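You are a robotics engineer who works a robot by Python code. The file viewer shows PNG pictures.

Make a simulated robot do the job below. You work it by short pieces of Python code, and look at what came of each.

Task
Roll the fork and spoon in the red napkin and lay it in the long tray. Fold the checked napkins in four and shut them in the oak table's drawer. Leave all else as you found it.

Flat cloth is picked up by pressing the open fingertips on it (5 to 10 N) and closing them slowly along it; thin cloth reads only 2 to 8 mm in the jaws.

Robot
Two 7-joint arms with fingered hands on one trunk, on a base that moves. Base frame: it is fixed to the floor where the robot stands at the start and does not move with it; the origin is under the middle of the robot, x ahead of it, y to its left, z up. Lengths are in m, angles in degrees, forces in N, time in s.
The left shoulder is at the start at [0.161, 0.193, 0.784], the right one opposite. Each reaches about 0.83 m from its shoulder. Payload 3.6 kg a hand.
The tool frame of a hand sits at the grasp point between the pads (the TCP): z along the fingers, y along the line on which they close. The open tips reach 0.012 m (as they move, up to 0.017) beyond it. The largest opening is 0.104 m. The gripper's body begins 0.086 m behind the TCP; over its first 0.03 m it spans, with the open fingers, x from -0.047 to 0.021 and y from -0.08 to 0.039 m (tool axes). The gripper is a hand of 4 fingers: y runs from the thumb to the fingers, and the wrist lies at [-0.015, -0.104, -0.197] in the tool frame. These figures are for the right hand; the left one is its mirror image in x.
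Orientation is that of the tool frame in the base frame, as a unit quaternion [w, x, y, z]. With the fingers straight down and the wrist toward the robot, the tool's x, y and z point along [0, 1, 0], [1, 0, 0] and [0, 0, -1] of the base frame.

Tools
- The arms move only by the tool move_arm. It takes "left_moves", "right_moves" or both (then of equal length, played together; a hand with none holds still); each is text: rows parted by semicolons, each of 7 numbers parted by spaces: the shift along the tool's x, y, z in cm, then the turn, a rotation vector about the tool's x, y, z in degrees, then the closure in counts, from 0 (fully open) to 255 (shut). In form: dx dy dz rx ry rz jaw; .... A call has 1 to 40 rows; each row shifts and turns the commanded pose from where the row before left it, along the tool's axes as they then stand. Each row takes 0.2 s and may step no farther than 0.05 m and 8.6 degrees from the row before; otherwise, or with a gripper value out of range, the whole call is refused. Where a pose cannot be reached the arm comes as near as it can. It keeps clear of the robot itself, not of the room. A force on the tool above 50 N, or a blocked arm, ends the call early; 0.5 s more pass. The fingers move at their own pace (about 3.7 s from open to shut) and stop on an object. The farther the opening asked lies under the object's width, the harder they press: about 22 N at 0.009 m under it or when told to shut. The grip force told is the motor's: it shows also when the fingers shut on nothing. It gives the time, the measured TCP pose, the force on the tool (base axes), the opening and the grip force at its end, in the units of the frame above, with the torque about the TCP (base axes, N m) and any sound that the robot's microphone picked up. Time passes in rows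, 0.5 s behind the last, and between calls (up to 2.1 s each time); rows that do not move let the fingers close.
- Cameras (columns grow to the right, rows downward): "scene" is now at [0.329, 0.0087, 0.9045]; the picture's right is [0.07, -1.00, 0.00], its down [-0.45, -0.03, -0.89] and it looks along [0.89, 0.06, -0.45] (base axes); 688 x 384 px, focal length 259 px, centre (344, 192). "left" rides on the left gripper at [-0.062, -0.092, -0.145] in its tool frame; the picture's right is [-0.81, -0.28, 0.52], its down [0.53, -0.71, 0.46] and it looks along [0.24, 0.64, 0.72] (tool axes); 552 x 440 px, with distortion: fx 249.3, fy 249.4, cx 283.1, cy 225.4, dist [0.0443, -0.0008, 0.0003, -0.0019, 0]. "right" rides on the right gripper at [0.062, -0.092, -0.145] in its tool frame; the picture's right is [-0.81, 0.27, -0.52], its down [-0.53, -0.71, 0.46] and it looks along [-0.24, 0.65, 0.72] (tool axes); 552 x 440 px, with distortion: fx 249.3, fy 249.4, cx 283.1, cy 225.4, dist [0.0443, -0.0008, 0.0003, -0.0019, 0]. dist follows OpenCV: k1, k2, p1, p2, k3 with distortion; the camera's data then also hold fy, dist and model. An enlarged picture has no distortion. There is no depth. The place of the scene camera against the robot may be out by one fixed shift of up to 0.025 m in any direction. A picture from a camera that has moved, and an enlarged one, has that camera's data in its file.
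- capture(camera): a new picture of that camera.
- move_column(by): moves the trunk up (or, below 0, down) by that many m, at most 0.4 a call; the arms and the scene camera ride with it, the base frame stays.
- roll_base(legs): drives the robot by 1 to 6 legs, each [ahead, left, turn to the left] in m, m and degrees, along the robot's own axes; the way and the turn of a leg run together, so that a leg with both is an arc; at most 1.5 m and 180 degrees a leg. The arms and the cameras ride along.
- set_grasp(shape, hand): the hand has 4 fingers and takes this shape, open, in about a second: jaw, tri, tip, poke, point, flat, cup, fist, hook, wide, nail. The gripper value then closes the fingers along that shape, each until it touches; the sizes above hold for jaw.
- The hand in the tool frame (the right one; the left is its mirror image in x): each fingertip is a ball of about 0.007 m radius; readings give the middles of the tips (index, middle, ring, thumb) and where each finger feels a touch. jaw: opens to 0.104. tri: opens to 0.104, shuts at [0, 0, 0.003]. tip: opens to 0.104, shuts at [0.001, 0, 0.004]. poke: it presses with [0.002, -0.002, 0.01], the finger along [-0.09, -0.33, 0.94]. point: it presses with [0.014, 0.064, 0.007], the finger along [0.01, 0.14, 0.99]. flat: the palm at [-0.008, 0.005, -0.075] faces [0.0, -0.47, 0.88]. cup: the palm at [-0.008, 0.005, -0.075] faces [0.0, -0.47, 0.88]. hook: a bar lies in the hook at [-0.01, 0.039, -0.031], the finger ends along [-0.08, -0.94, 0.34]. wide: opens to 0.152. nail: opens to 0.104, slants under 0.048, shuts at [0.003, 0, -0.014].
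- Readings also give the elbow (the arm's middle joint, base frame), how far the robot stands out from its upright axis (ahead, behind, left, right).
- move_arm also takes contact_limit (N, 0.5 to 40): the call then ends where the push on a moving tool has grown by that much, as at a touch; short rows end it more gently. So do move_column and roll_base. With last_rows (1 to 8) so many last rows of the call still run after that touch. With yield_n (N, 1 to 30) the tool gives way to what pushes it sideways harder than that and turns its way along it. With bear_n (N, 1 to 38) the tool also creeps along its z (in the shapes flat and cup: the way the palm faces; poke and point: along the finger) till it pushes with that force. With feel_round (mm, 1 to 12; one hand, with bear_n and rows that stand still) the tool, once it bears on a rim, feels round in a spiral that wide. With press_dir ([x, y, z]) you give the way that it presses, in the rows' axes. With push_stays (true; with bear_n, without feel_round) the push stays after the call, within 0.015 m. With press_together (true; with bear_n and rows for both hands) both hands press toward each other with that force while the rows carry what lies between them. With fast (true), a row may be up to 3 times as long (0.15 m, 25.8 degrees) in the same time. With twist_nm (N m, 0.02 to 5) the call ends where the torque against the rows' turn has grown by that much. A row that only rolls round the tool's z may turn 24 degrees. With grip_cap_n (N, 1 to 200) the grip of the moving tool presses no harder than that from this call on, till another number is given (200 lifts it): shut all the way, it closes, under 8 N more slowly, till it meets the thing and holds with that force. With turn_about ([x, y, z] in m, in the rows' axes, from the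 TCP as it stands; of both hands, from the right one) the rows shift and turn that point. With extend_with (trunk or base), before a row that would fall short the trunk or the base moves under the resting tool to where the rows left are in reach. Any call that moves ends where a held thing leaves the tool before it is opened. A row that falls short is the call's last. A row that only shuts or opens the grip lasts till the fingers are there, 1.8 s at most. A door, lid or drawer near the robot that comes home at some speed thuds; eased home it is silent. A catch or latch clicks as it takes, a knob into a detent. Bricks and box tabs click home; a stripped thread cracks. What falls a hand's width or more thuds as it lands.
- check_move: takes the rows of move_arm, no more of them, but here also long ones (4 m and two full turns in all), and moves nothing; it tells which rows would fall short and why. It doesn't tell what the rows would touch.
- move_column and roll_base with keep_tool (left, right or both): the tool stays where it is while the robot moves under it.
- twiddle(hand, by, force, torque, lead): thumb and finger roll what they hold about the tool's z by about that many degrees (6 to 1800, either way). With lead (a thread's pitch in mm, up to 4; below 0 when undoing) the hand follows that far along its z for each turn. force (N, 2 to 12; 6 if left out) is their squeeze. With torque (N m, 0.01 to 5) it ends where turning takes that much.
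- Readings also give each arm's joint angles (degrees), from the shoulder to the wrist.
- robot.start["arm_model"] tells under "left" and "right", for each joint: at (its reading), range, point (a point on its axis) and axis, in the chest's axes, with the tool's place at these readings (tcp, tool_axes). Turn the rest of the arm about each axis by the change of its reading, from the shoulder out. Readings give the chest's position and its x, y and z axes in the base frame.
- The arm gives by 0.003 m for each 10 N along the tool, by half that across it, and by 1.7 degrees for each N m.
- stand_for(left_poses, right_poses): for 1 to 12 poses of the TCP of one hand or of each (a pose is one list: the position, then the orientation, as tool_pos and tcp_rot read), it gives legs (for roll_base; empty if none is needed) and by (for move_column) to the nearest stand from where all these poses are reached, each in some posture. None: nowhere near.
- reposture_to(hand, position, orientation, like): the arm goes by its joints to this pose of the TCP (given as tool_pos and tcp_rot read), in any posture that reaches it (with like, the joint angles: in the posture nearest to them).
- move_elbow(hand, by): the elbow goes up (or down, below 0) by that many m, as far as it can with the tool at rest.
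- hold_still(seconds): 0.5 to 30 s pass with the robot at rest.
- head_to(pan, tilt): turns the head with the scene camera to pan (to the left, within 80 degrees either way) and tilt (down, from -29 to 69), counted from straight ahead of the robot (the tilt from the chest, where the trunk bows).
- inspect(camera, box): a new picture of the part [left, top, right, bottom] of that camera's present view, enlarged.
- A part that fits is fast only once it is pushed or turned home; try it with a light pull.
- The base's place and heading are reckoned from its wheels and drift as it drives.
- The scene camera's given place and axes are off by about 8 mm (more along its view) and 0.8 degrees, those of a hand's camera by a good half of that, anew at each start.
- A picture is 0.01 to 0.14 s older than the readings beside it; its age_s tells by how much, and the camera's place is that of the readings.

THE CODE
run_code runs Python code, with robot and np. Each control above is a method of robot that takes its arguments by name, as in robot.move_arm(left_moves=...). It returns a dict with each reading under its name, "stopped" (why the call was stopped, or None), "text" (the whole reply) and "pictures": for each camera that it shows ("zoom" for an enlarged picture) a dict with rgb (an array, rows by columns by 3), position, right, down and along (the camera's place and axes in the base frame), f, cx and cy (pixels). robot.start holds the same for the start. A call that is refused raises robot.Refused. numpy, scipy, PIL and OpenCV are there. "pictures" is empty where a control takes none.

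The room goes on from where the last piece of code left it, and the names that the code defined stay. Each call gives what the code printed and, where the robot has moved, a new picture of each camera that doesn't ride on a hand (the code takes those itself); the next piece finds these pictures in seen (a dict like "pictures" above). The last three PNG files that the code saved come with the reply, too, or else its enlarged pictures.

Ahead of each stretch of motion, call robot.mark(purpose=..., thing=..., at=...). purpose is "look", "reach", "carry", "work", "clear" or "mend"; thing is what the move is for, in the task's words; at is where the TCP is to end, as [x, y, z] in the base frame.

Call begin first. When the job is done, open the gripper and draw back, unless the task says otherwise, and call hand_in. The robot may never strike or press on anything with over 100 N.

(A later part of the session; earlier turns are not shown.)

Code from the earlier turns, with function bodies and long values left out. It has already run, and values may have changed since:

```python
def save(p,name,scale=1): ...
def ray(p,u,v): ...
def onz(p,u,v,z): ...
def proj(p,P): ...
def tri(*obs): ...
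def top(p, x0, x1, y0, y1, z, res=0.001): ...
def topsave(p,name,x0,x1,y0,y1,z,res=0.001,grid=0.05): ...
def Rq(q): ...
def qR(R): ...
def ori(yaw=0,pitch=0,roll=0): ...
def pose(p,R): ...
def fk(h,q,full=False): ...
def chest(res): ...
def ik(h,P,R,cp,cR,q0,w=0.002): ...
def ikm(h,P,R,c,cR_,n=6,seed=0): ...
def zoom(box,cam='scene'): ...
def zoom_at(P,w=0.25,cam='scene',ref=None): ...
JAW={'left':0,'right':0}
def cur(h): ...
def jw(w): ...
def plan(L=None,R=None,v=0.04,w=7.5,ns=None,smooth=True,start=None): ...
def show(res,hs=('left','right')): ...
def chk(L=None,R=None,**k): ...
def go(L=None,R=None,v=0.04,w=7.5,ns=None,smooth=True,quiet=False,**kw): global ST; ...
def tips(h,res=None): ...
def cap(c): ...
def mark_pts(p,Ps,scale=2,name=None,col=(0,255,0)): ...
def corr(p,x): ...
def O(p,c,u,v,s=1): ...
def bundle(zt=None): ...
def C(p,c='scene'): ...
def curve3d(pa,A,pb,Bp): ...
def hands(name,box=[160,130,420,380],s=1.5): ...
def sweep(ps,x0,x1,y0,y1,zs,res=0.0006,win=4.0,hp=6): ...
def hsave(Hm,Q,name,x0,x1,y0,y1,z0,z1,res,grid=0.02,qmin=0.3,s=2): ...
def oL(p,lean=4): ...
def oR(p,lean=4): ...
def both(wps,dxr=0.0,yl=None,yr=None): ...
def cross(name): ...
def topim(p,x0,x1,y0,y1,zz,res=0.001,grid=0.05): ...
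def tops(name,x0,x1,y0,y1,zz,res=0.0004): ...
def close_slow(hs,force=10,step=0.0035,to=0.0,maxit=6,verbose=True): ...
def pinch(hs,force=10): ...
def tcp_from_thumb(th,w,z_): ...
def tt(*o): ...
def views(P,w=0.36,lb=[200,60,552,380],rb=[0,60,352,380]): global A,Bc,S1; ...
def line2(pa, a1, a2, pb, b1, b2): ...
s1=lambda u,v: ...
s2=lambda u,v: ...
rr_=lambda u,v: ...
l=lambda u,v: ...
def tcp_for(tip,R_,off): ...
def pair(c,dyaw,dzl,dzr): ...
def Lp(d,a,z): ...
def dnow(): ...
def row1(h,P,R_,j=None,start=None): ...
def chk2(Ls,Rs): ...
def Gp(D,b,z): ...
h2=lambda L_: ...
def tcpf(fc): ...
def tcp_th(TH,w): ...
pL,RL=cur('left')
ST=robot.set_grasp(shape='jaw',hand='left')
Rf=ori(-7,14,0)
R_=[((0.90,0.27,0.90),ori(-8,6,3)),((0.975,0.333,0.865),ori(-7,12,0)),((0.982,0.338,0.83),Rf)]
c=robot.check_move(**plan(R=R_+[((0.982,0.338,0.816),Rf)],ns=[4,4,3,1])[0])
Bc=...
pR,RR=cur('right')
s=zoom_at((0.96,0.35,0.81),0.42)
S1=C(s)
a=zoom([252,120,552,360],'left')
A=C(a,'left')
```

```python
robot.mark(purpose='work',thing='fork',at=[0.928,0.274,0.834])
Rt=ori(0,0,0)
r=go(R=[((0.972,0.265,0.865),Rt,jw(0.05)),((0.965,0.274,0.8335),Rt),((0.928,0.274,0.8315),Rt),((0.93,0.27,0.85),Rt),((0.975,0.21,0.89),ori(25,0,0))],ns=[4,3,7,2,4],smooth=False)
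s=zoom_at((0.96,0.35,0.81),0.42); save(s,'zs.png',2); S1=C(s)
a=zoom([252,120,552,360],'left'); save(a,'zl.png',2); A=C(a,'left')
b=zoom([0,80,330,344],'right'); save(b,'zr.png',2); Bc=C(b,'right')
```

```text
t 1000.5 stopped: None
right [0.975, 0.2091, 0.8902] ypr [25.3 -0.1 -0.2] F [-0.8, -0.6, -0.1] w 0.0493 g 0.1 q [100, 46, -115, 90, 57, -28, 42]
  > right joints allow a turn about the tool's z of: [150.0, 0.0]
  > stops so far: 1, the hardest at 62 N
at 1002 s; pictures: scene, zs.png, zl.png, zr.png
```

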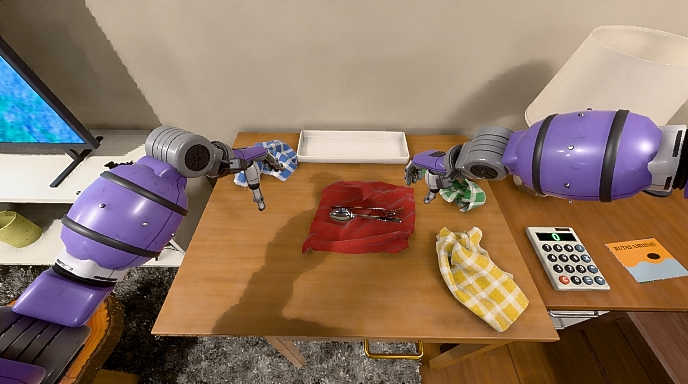

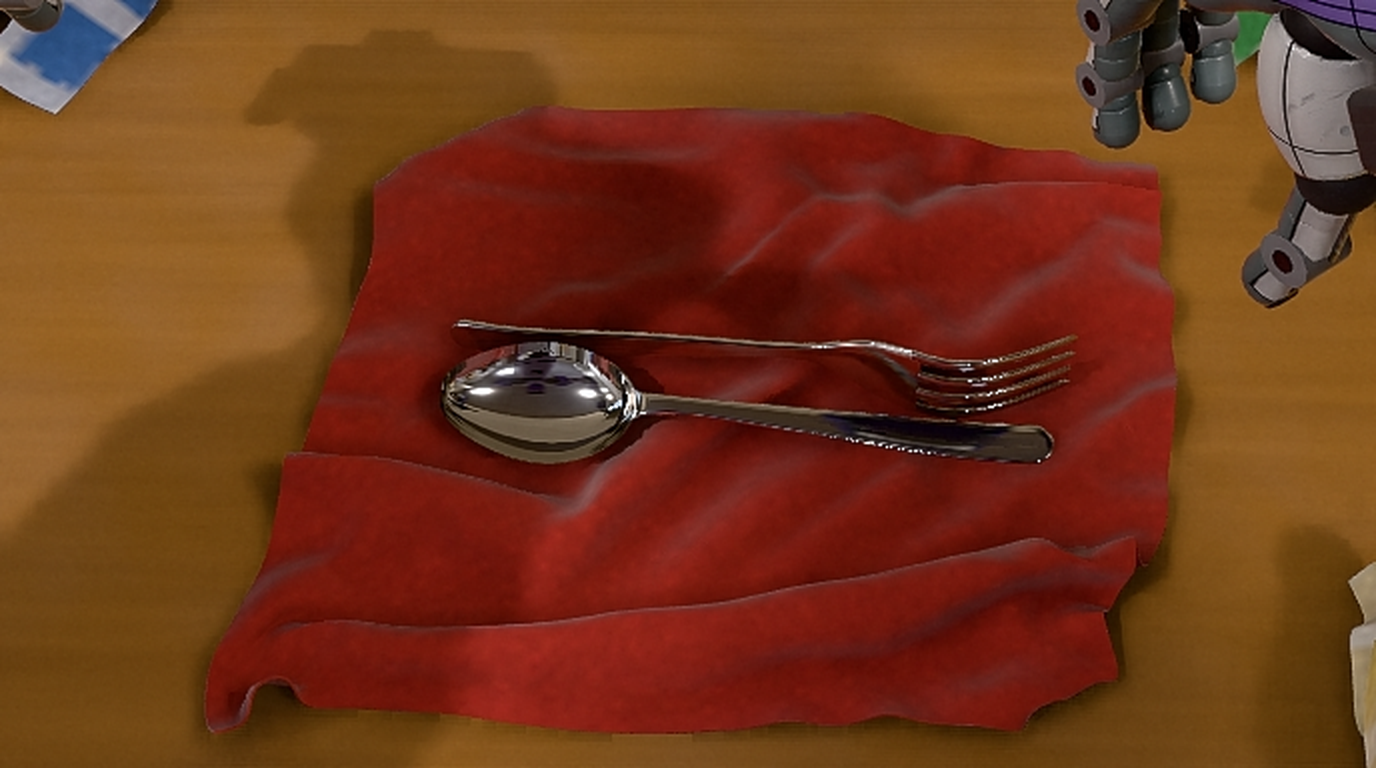

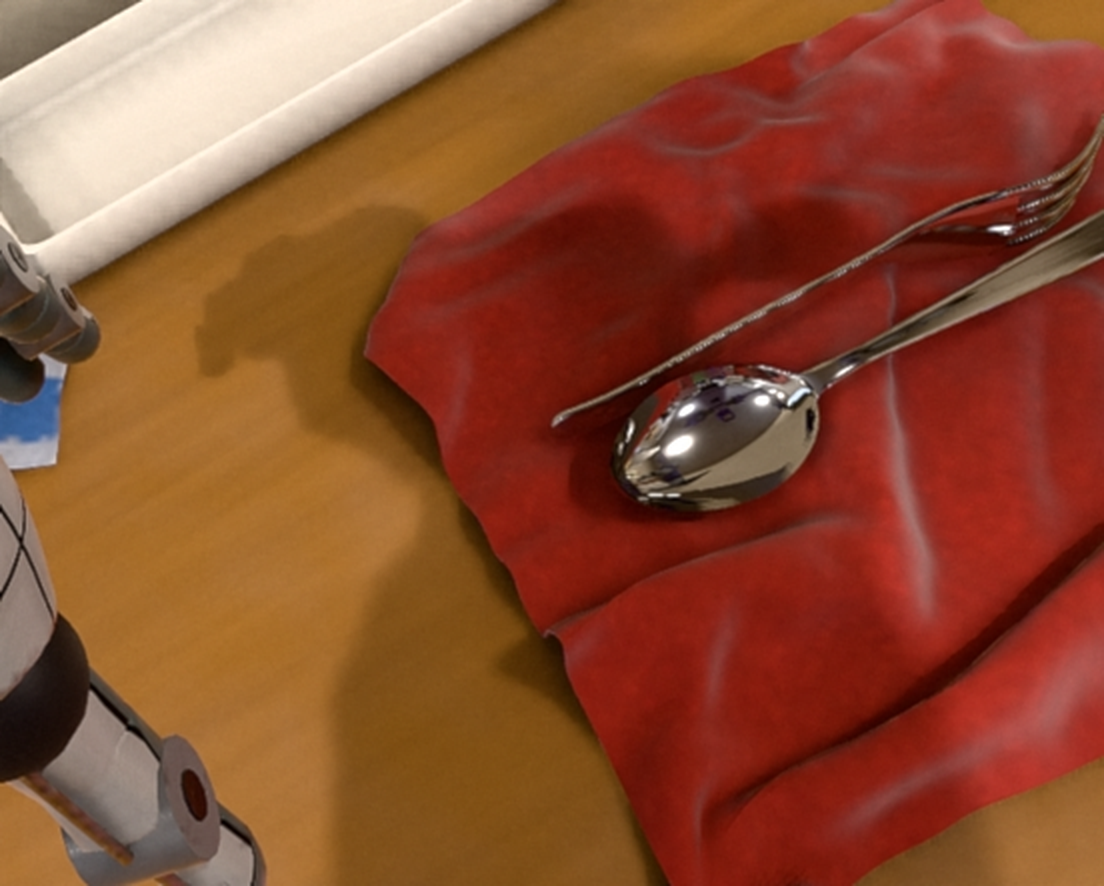

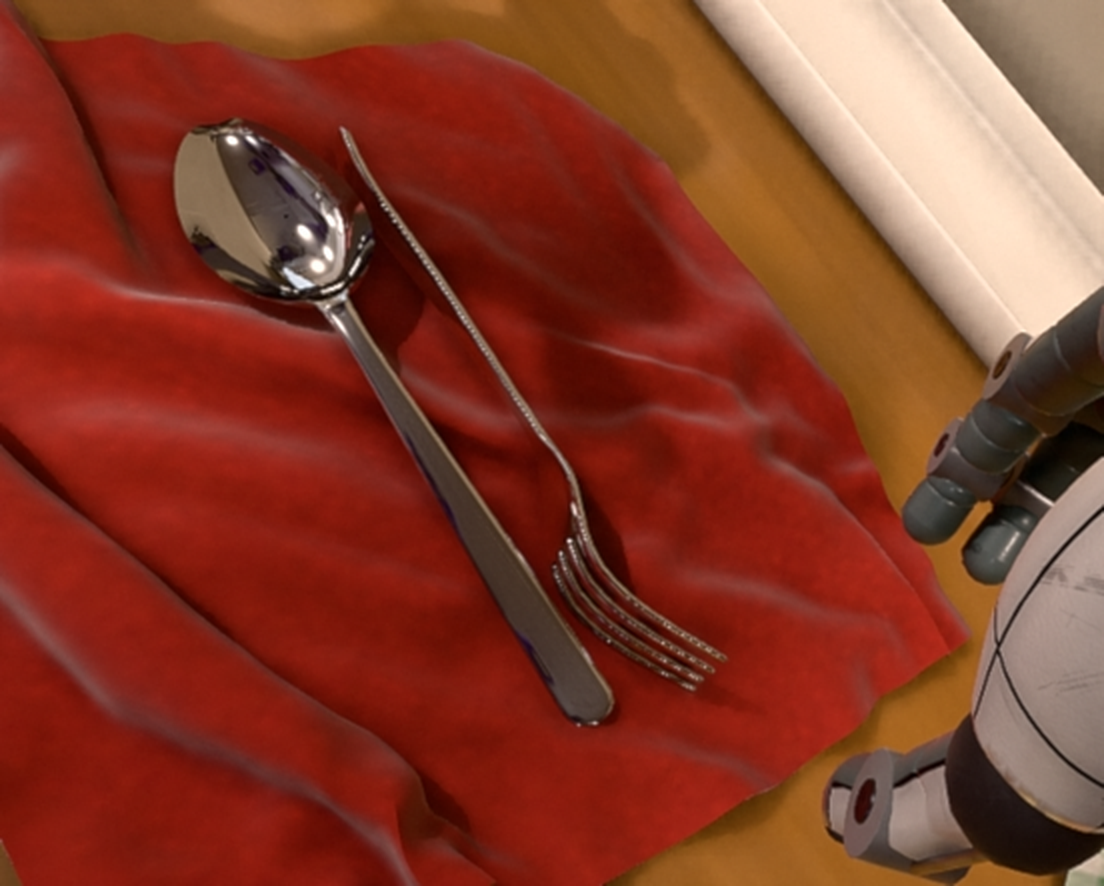

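```python
topsave(S1,'t.png',0.82,1.12,0.16,0.52,0.804,res=0.0004)
print(ST['chest position'],ST['trunk travel left (down, up)'])
RLf=ori(-40,-0.5,0); RRf=ori(37,-0.5,0)
PLf=np.array([1.046,0.428,0.8165]); PRf=np.array([1.034,0.220,0.8165])
L=[(PLf+[-0.02,0.03,0.06],ori(-32,0,-5),jw(0.046)),(PLf+[0,0,0.02],RLf),(PLf+[0,0,-0.008],RLf)]
R=[(PRf+[-0.015,-0.005,0.055],RRf,jw(0.046)),(PRf+[0,0,0.02],RRf),(PRf+[0,0,-0.008],RRf)]
print(robot.check_move(**plan(L,R,ns=[6,2,3])[0])['text'])
```

```text
[0.4418, 0.3874, 1.2772] [-0.494, 0.042]
every row is in reach
left fingertips at the last pose, as now bent (base frame): [[1.086, 0.386, 0.805], [1.097, 0.398, 0.804], [1.109, 0.411, 0.808], [1.0, 0.466, 0.807]]
right fingertips at the last pose, as now bent (base frame): [[1.055, 0.244, 0.804], [1.065, 0.231, 0.804], [1.076, 0.218, 0.808], [1.007, 0.201, 0.805]]
at 1004 s; pictures: scene, t.png
```

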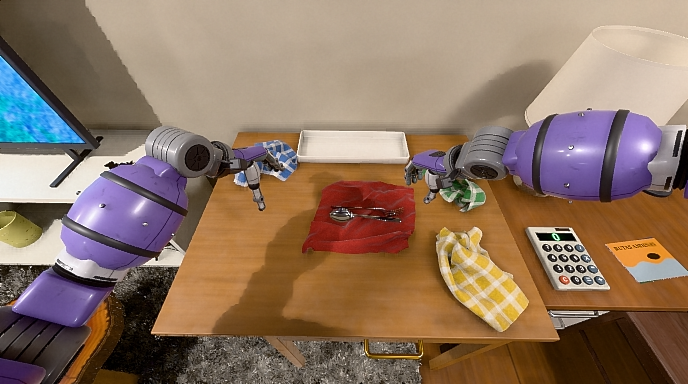

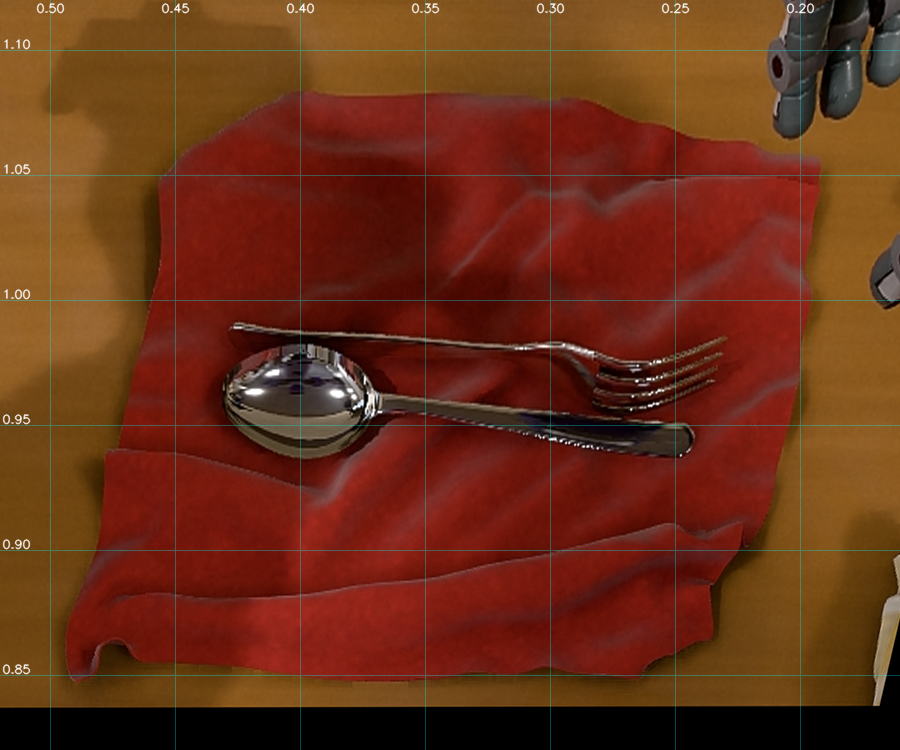

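```python
PLf=np.array([1.049,0.428,0.8175]); PRf=np.array([1.036,0.220,0.8175])
L=[(PLf+[-0.02,0.035,0.06],ori(-30,0,-6),jw(0.05)),(PLf+[0,0,0.02],RLf,jw(0.046)),(PLf,RLf,jw(0.046))]
R=[(PRf+[-0.015,-0.005,0.055],RRf,jw(0.046)),(PRf+[0,0,0.02],RRf),(PRf,RRf)]
robot.mark(purpose='reach',thing='red napkin',at=[1.049,0.428,0.812])
r=go(L=L,R=R,ns=[7,3,3],quiet=True)
r=pinch(['left','right'],7)
pL=cur('left')[0]; pR=cur('right')[0]
robot.mark(purpose='work',thing='red napkin',at=[0.925,0.44,0.835])
r=go(L=[(pL+[0,0,0.010],None),(pL+[-0.008,0.003,0.028],None)],R=[(pR+[0,0,0.010],None),(pR+[-0.008,-0.003,0.028],None)],ns=[2,2],grip_cap_n=20)
hands('h.png',box=[150,100,552,420],s=1.5)
s=zoom_at((0.98,0.33,0.81),0.42); save(s,'zs.png',2); S1=C(s)
```

```text
t 1012.9 stopped: None
left [1.0486, 0.425, 0.8116] ypr [-39.8   0.   -0.3] F [-1.1, -1.5, 7.9] w 0.0059 g 22.2 q [66, 4, -41, 37, 50, -46, -28]
right [1.0364, 0.2227, 0.8115] ypr [36.6  0.4  0.3] F [0.2, 2.1, 5.8] w 0.0057 g 21.3 q [84, 28, -105, 50, 111, -23, -28]
  > left_mean force: [0.92, -1.29, 7.58]
  > right_mean force: [0.48, 2.04, 7.18]
  > left joints allow a turn about the tool's z of: [10.0, -80.0]
  > right joints allow a turn about the tool's z of: [0.0, 0.0]
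  > stops so far: 1, the hardest at 62 N
[[-0.0077, 0.01, 0.0042], [0.0103, 0.0066, 0.002], [0.0275, 0.0052, 0.0], [-0.0002, -0.0021, 0.0]]
[[0.0072, 0.0098, 0.0036], [-0.0116, 0.0108, 0.0038], [-0.0272, 0.0064, -0.0002], [0.0004, -0.0032, 0.0012]]
t 1014.2 stopped: None
left [1.0407, 0.4302, 0.8361] ypr [-39.8  -0.4   0. ] F [0.5, -2.2, 0.3] w 0.0043 g 20.5 q [63, 9, -42, 50, 46, -52, -20]
right [1.0283, 0.2184, 0.8361] ypr [36.7 -0.1  0.1] F [-0.2, 2.0, -0.3] w 0.0042 g 20.6 q [90, 33, -110, 60, 105, -22, -18]
  > left joints allow a turn about the tool's z of: [20.0, -90.0]
  > right joints allow a turn about the tool's z of: [0.0, 0.0]
  > stops so far: 1, the hardest at 62 N
at 1015 s; pictures: scene, h.png, zs.png
```

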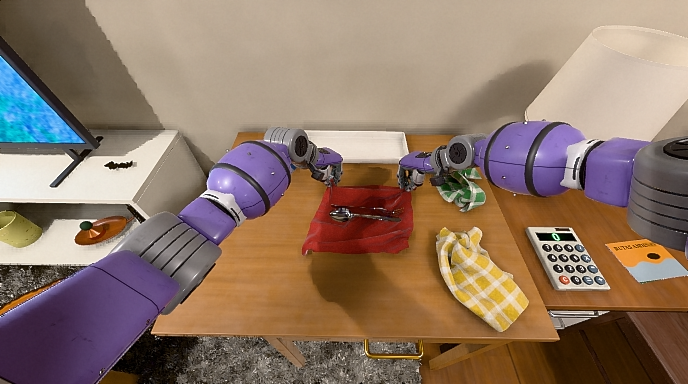

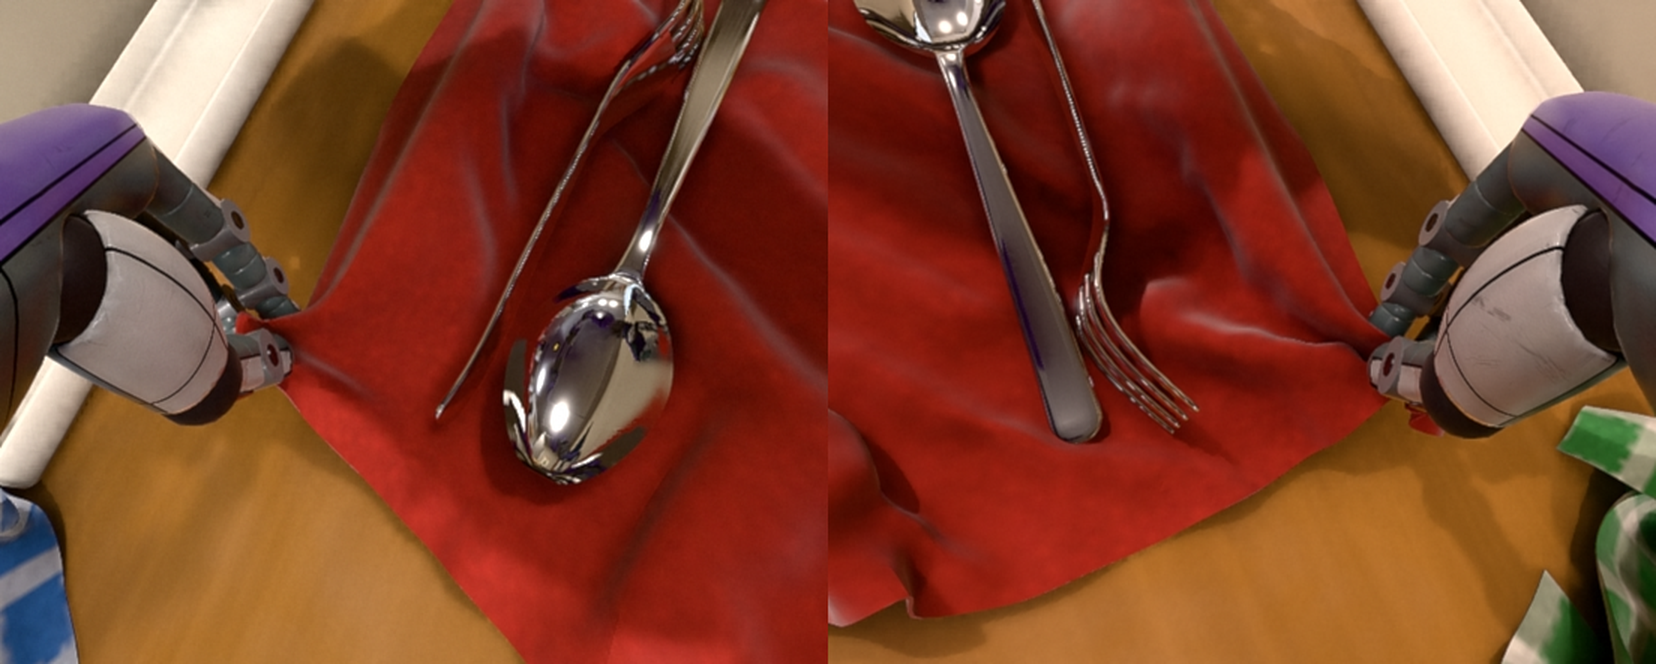

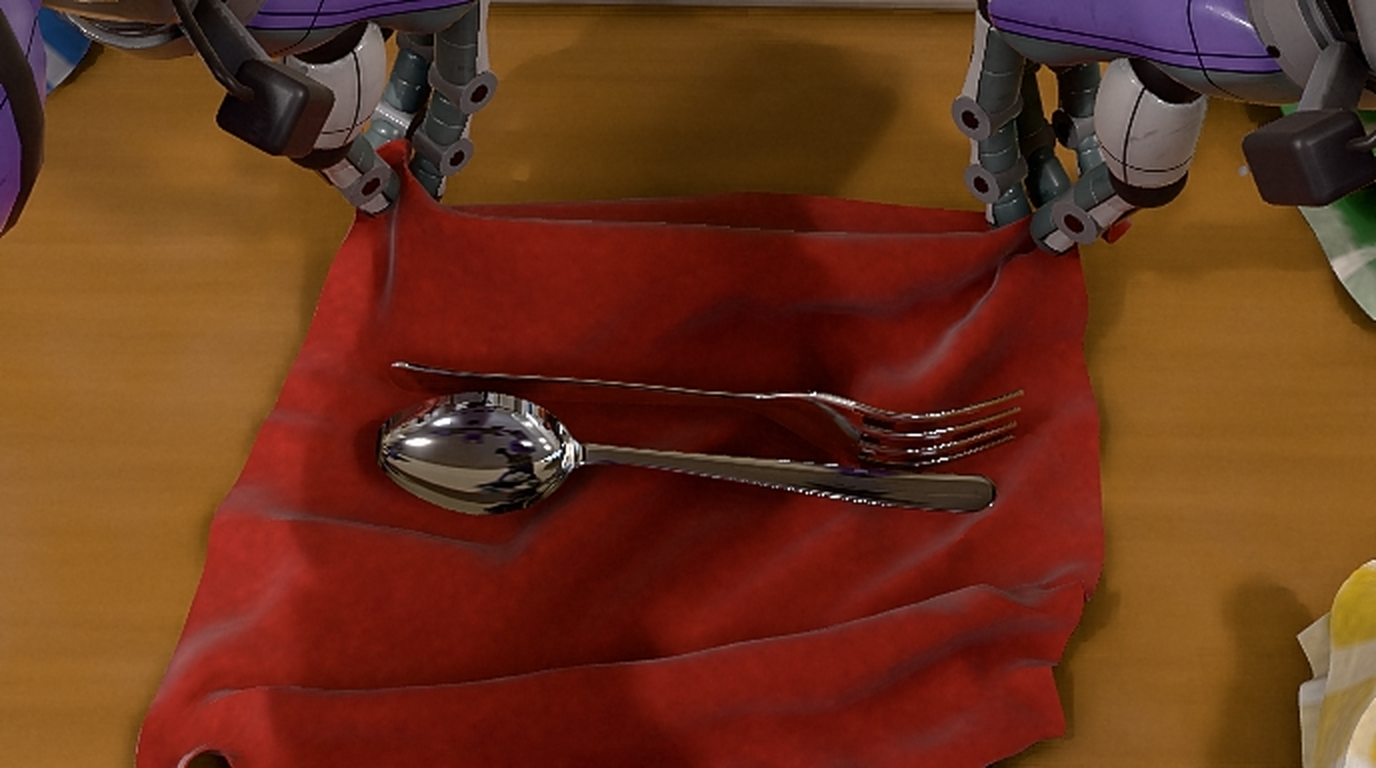

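```python
L=[((1.015,0.429,0.857),ori(-36,0,0)),((0.985,0.429,0.864),ori(-30,0,0)),((0.953,0.429,0.853),ori(-24,0,0)),((0.928,0.429,0.831),ori(-20,0,0))]
R=[((1.0,0.220,0.861),ori(30,0,0)),((0.968,0.220,0.869),ori(22,0,0)),((0.936,0.221,0.856),ori(14,0,0)),((0.912,0.221,0.828),ori(8,0,0))]
c=robot.check_move(**plan(L,R,ns=[3,3,3,4])[0]); print(c['text'].split('\n')[0])
if 'every row' in c['text']:
    r=go(L=L,R=R,ns=[3,3,3,4])
    hands('h.png',box=[150,100,552,420],s=1.5)
    s=zoom_at((0.96,0.33,0.81),0.42); save(s,'zs.png',2); S1=C(s)
```

```text
every row is in reach
t 1020.3 stopped: None
left [0.9274, 0.43, 0.8304] ypr [-20.1  -0.4  -0.2] F [0.5, 0.1, 0.4] w 0.0043 g 19.7 q [41, 17, -41, 92, 16, -66, 22]
right [0.9112, 0.2204, 0.8281] ypr [ 8.2 -0.2  0.1] F [-0.2, -0.1, -0.2] w 0.0015 g 19.2 q [84, 48, -107, 101, 24, -46, 80]
  > left joints allow a turn about the tool's z of: [100.0, -130.0]
  > right joints allow a turn about the tool's z of: [170.0, -40.0]
  > stops so far: 1, the hardest at 62 N
at 1020 s; pictures: scene, h.png, zs.png
```

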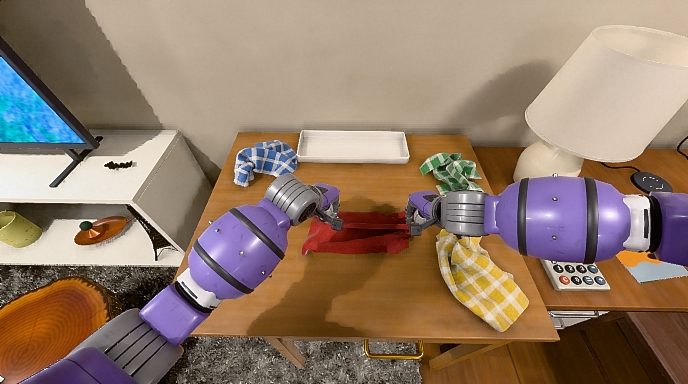

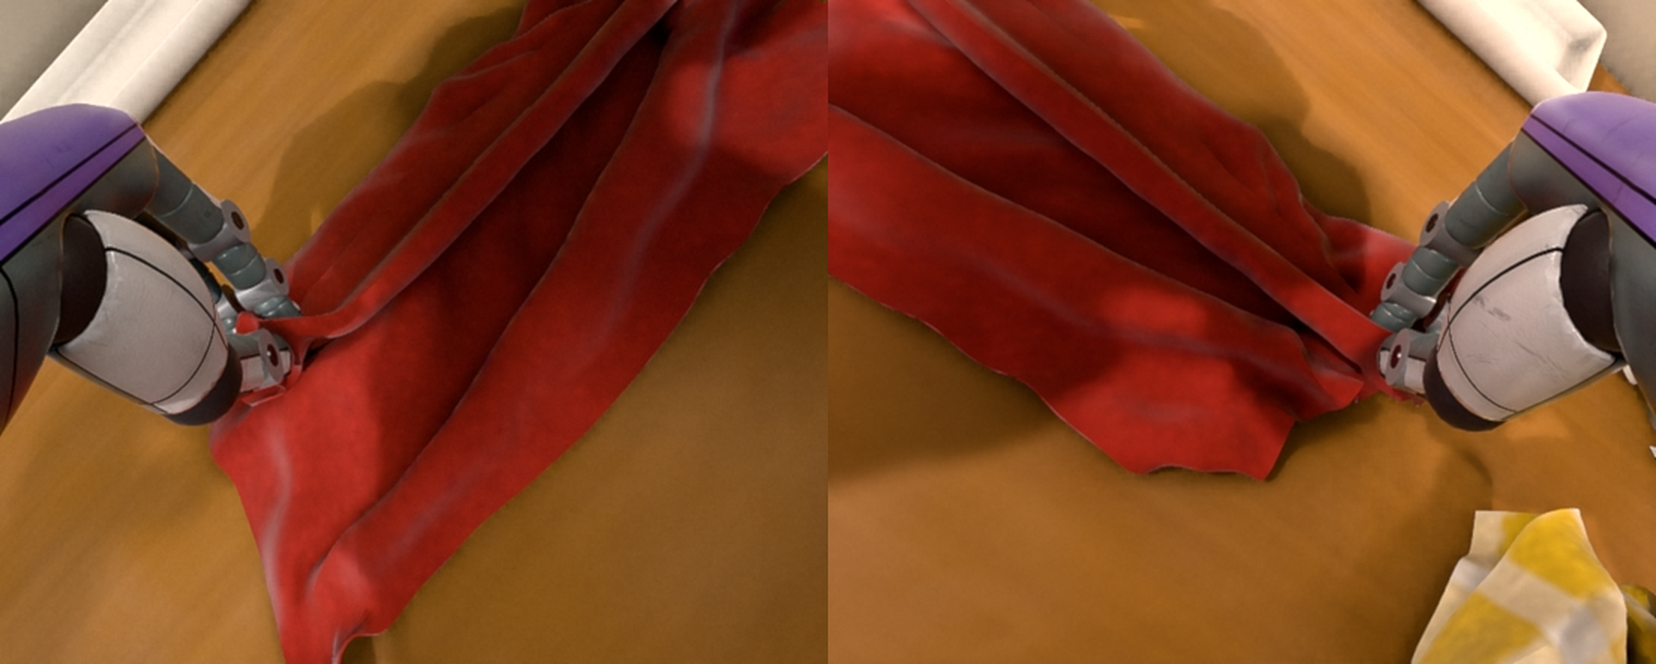

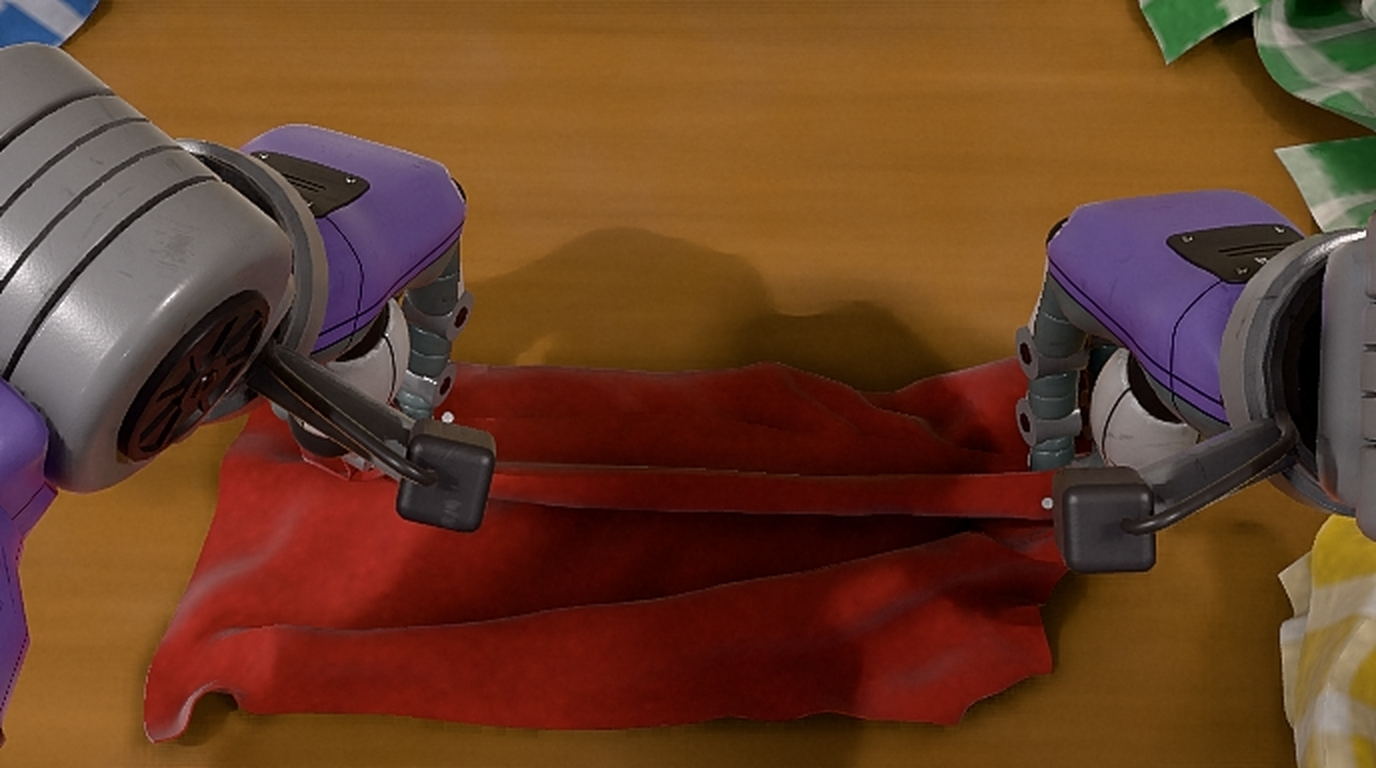

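```python
robot.mark(purpose='clear',thing='red napkin',at=[0.88,0.53,0.90])
pL,RL=cur('left'); pR,RR=cur('right')
L=[(pL+[-0.002,0,-0.003],None,255),(pL+[-0.009,0.003,-0.003],None,jw(0.022)),(pL+[-0.012,0.012,0.03],None,jw(0.03)),((0.885,0.535,0.90),ori(-5,0,-10),jw(0.046))]
R=[(pR+[-0.001,0,-0.006],None,255),(pR+[-0.008,-0.002,-0.005],None,jw(0.022)),(pR+[-0.01,-0.012,0.03],None,jw(0.03)),((0.885,0.165,0.91),ori(0,0,10),jw(0.046))]
r=go(L=L,R=R,ns=[2,6,4,4],smooth=False)
s=zoom_at((0.93,0.35,0.81),0.42); save(s,'zs.png',2); S1=C(s)
A,Bc=views((0.93,0.35,0.81),0.42,lb=[252,100,552,380],rb=[0,100,300,380]) or (A,Bc)
topsave(S1,'t.png',0.82,1.04,0.16,0.52,0.804,res=0.0004)
```

```text
t 1023.9 stopped: None
left [0.885, 0.535, 0.8999] ypr [ -5.1  -0.  -10.1] F [0.5, 1.0, 0.4] w 0.0454 g 0.0 q [30, 33, -24, 115, 27, -73, 33]
right [0.8846, 0.1648, 0.9102] ypr [-0.3  0.3  9.9] F [-0.2, -1.1, -0.4] w 0.0455 g 0.0 q [90, 67, -105, 116, 33, -43, 80]
  > left joints allow a turn about the tool's z of: [200.0, -100.0]
  > right joints allow a turn about the tool's z of: [130.0, -20.0]
  > stops so far: 1, the hardest at 62 N
at 1024 s; pictures: scene, h.png, z.png, t.png
```

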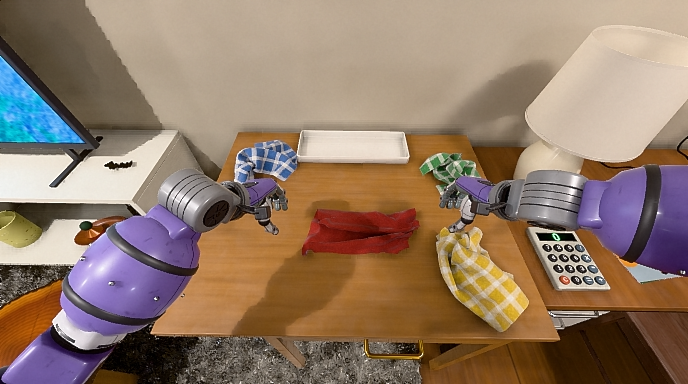

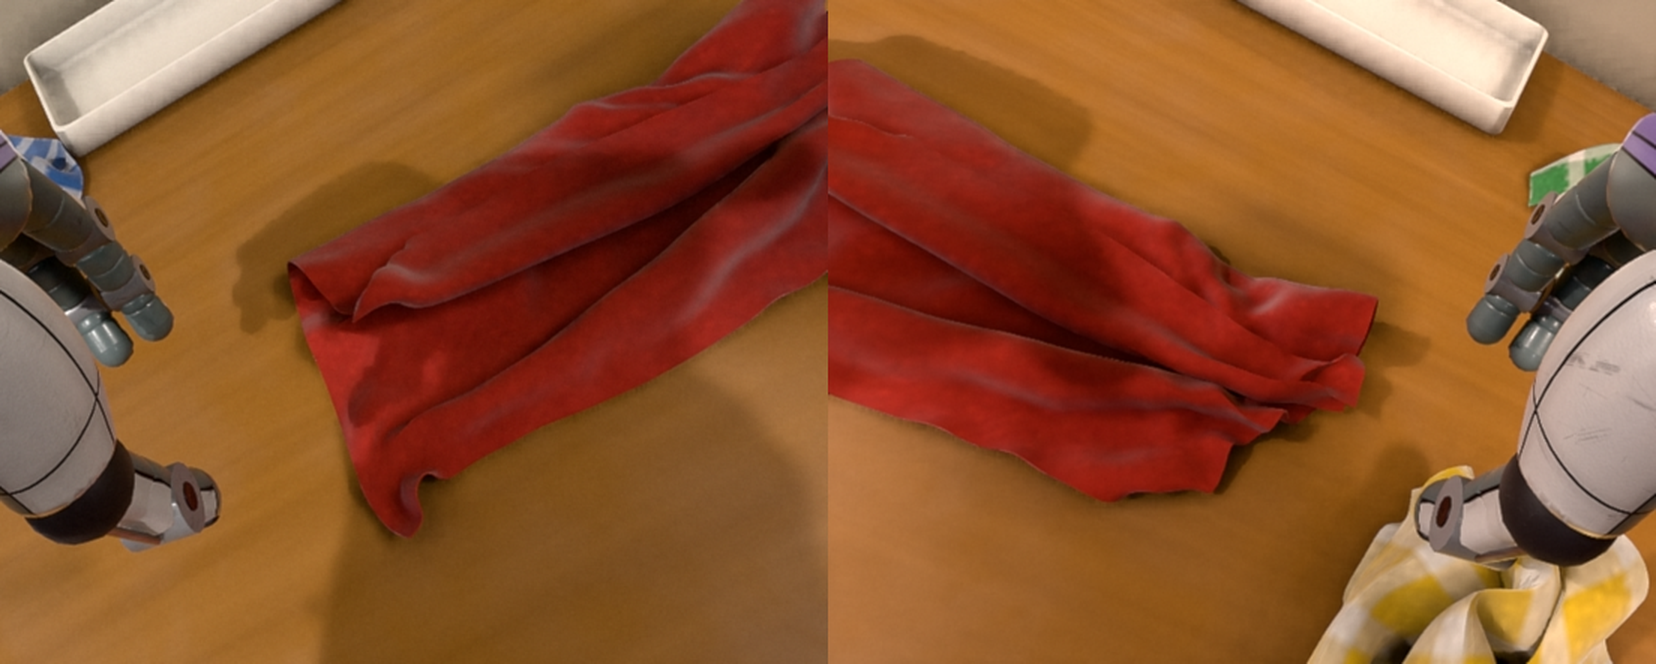

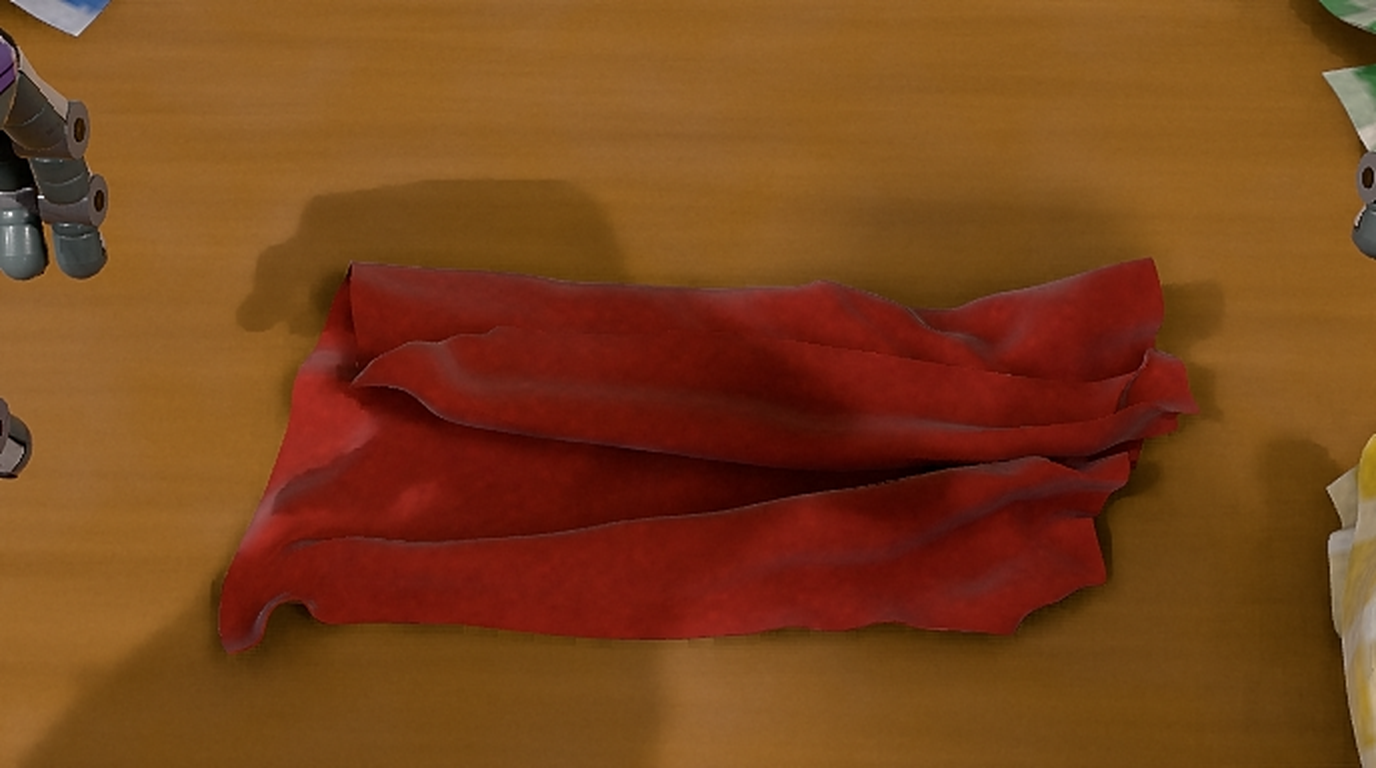

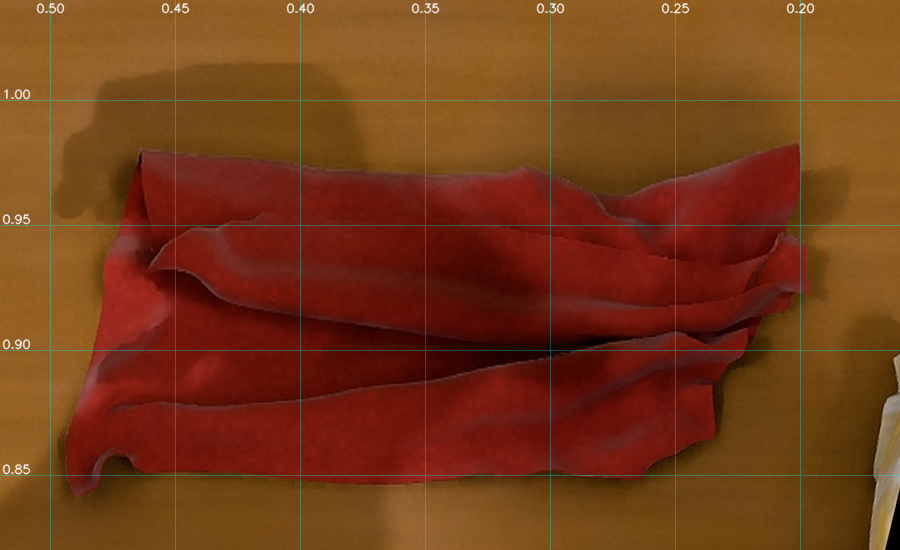

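```python
p=cap('scene'); save(p,'s.png',2)
topsave(C(p),'top.png',0.78,1.05,0.15,0.55,0.805,0.0005)
hands('h.png',None,1) if False else None
```

```text
at 1024 s; pictures: s.png, top.png
```

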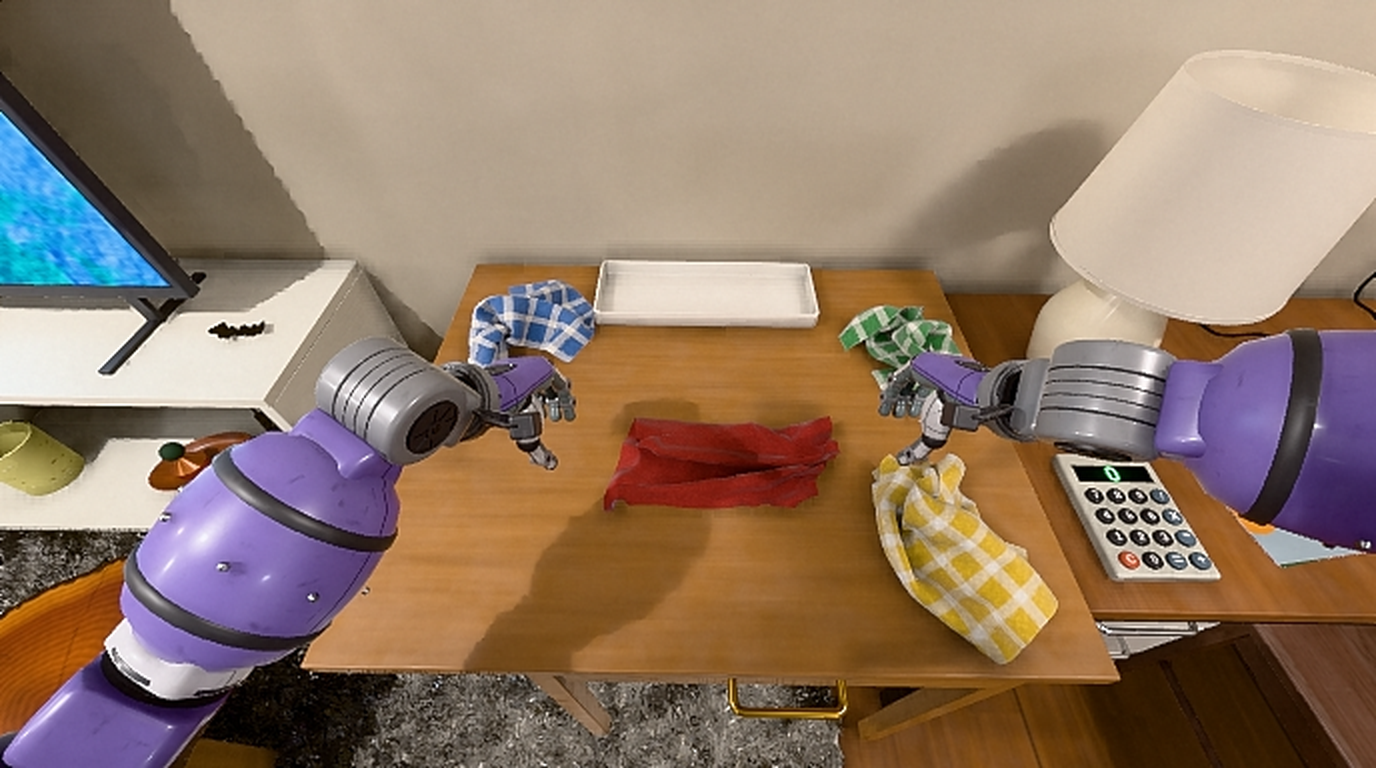

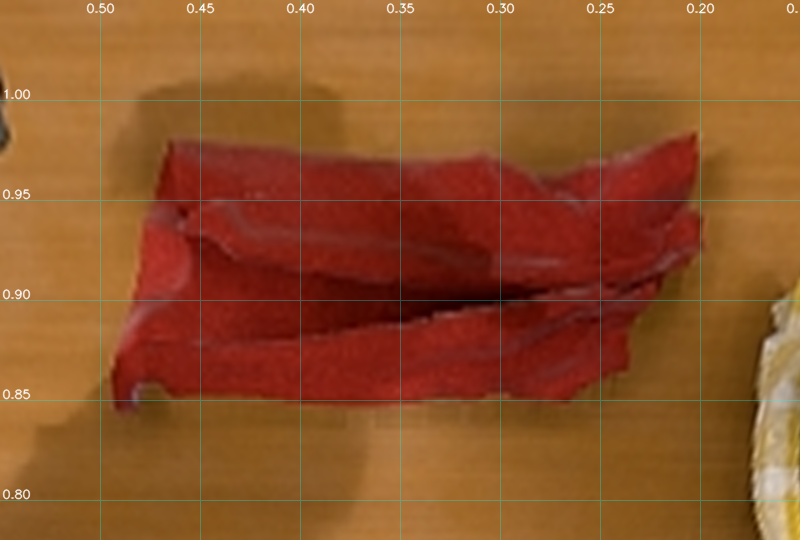

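```python
views([0.91,0.345,0.81],0.36,lb=[150,40,552,400],rb=[0,40,402,400])
topsave(S1,'top.png',0.80,1.02,0.17,0.53,0.803,0.0003,0.02)
show(ST,['left','right'])
```

```text
t 1023.9 stopped: None
left [0.885, 0.535, 0.8999] ypr [ -5.1  -0.  -10.1] F [0.5, 1.0, 0.4] w 0.0454 g 0.0 q [30, 33, -24, 115, 27, -73, 33]
right [0.8846, 0.1648, 0.9102] ypr [-0.3  0.3  9.9] F [-0.2, -1.1, -0.4] w 0.0455 g 0.0 q [90, 67, -105, 116, 33, -43, 80]
  > left joints allow a turn about the tool's z of: [200.0, -100.0]
  > right joints allow a turn about the tool's z of: [130.0, -20.0]
  > stops so far: 1, the hardest at 62 N
at 1024 s; pictures: h.png, z.png, top.png
```

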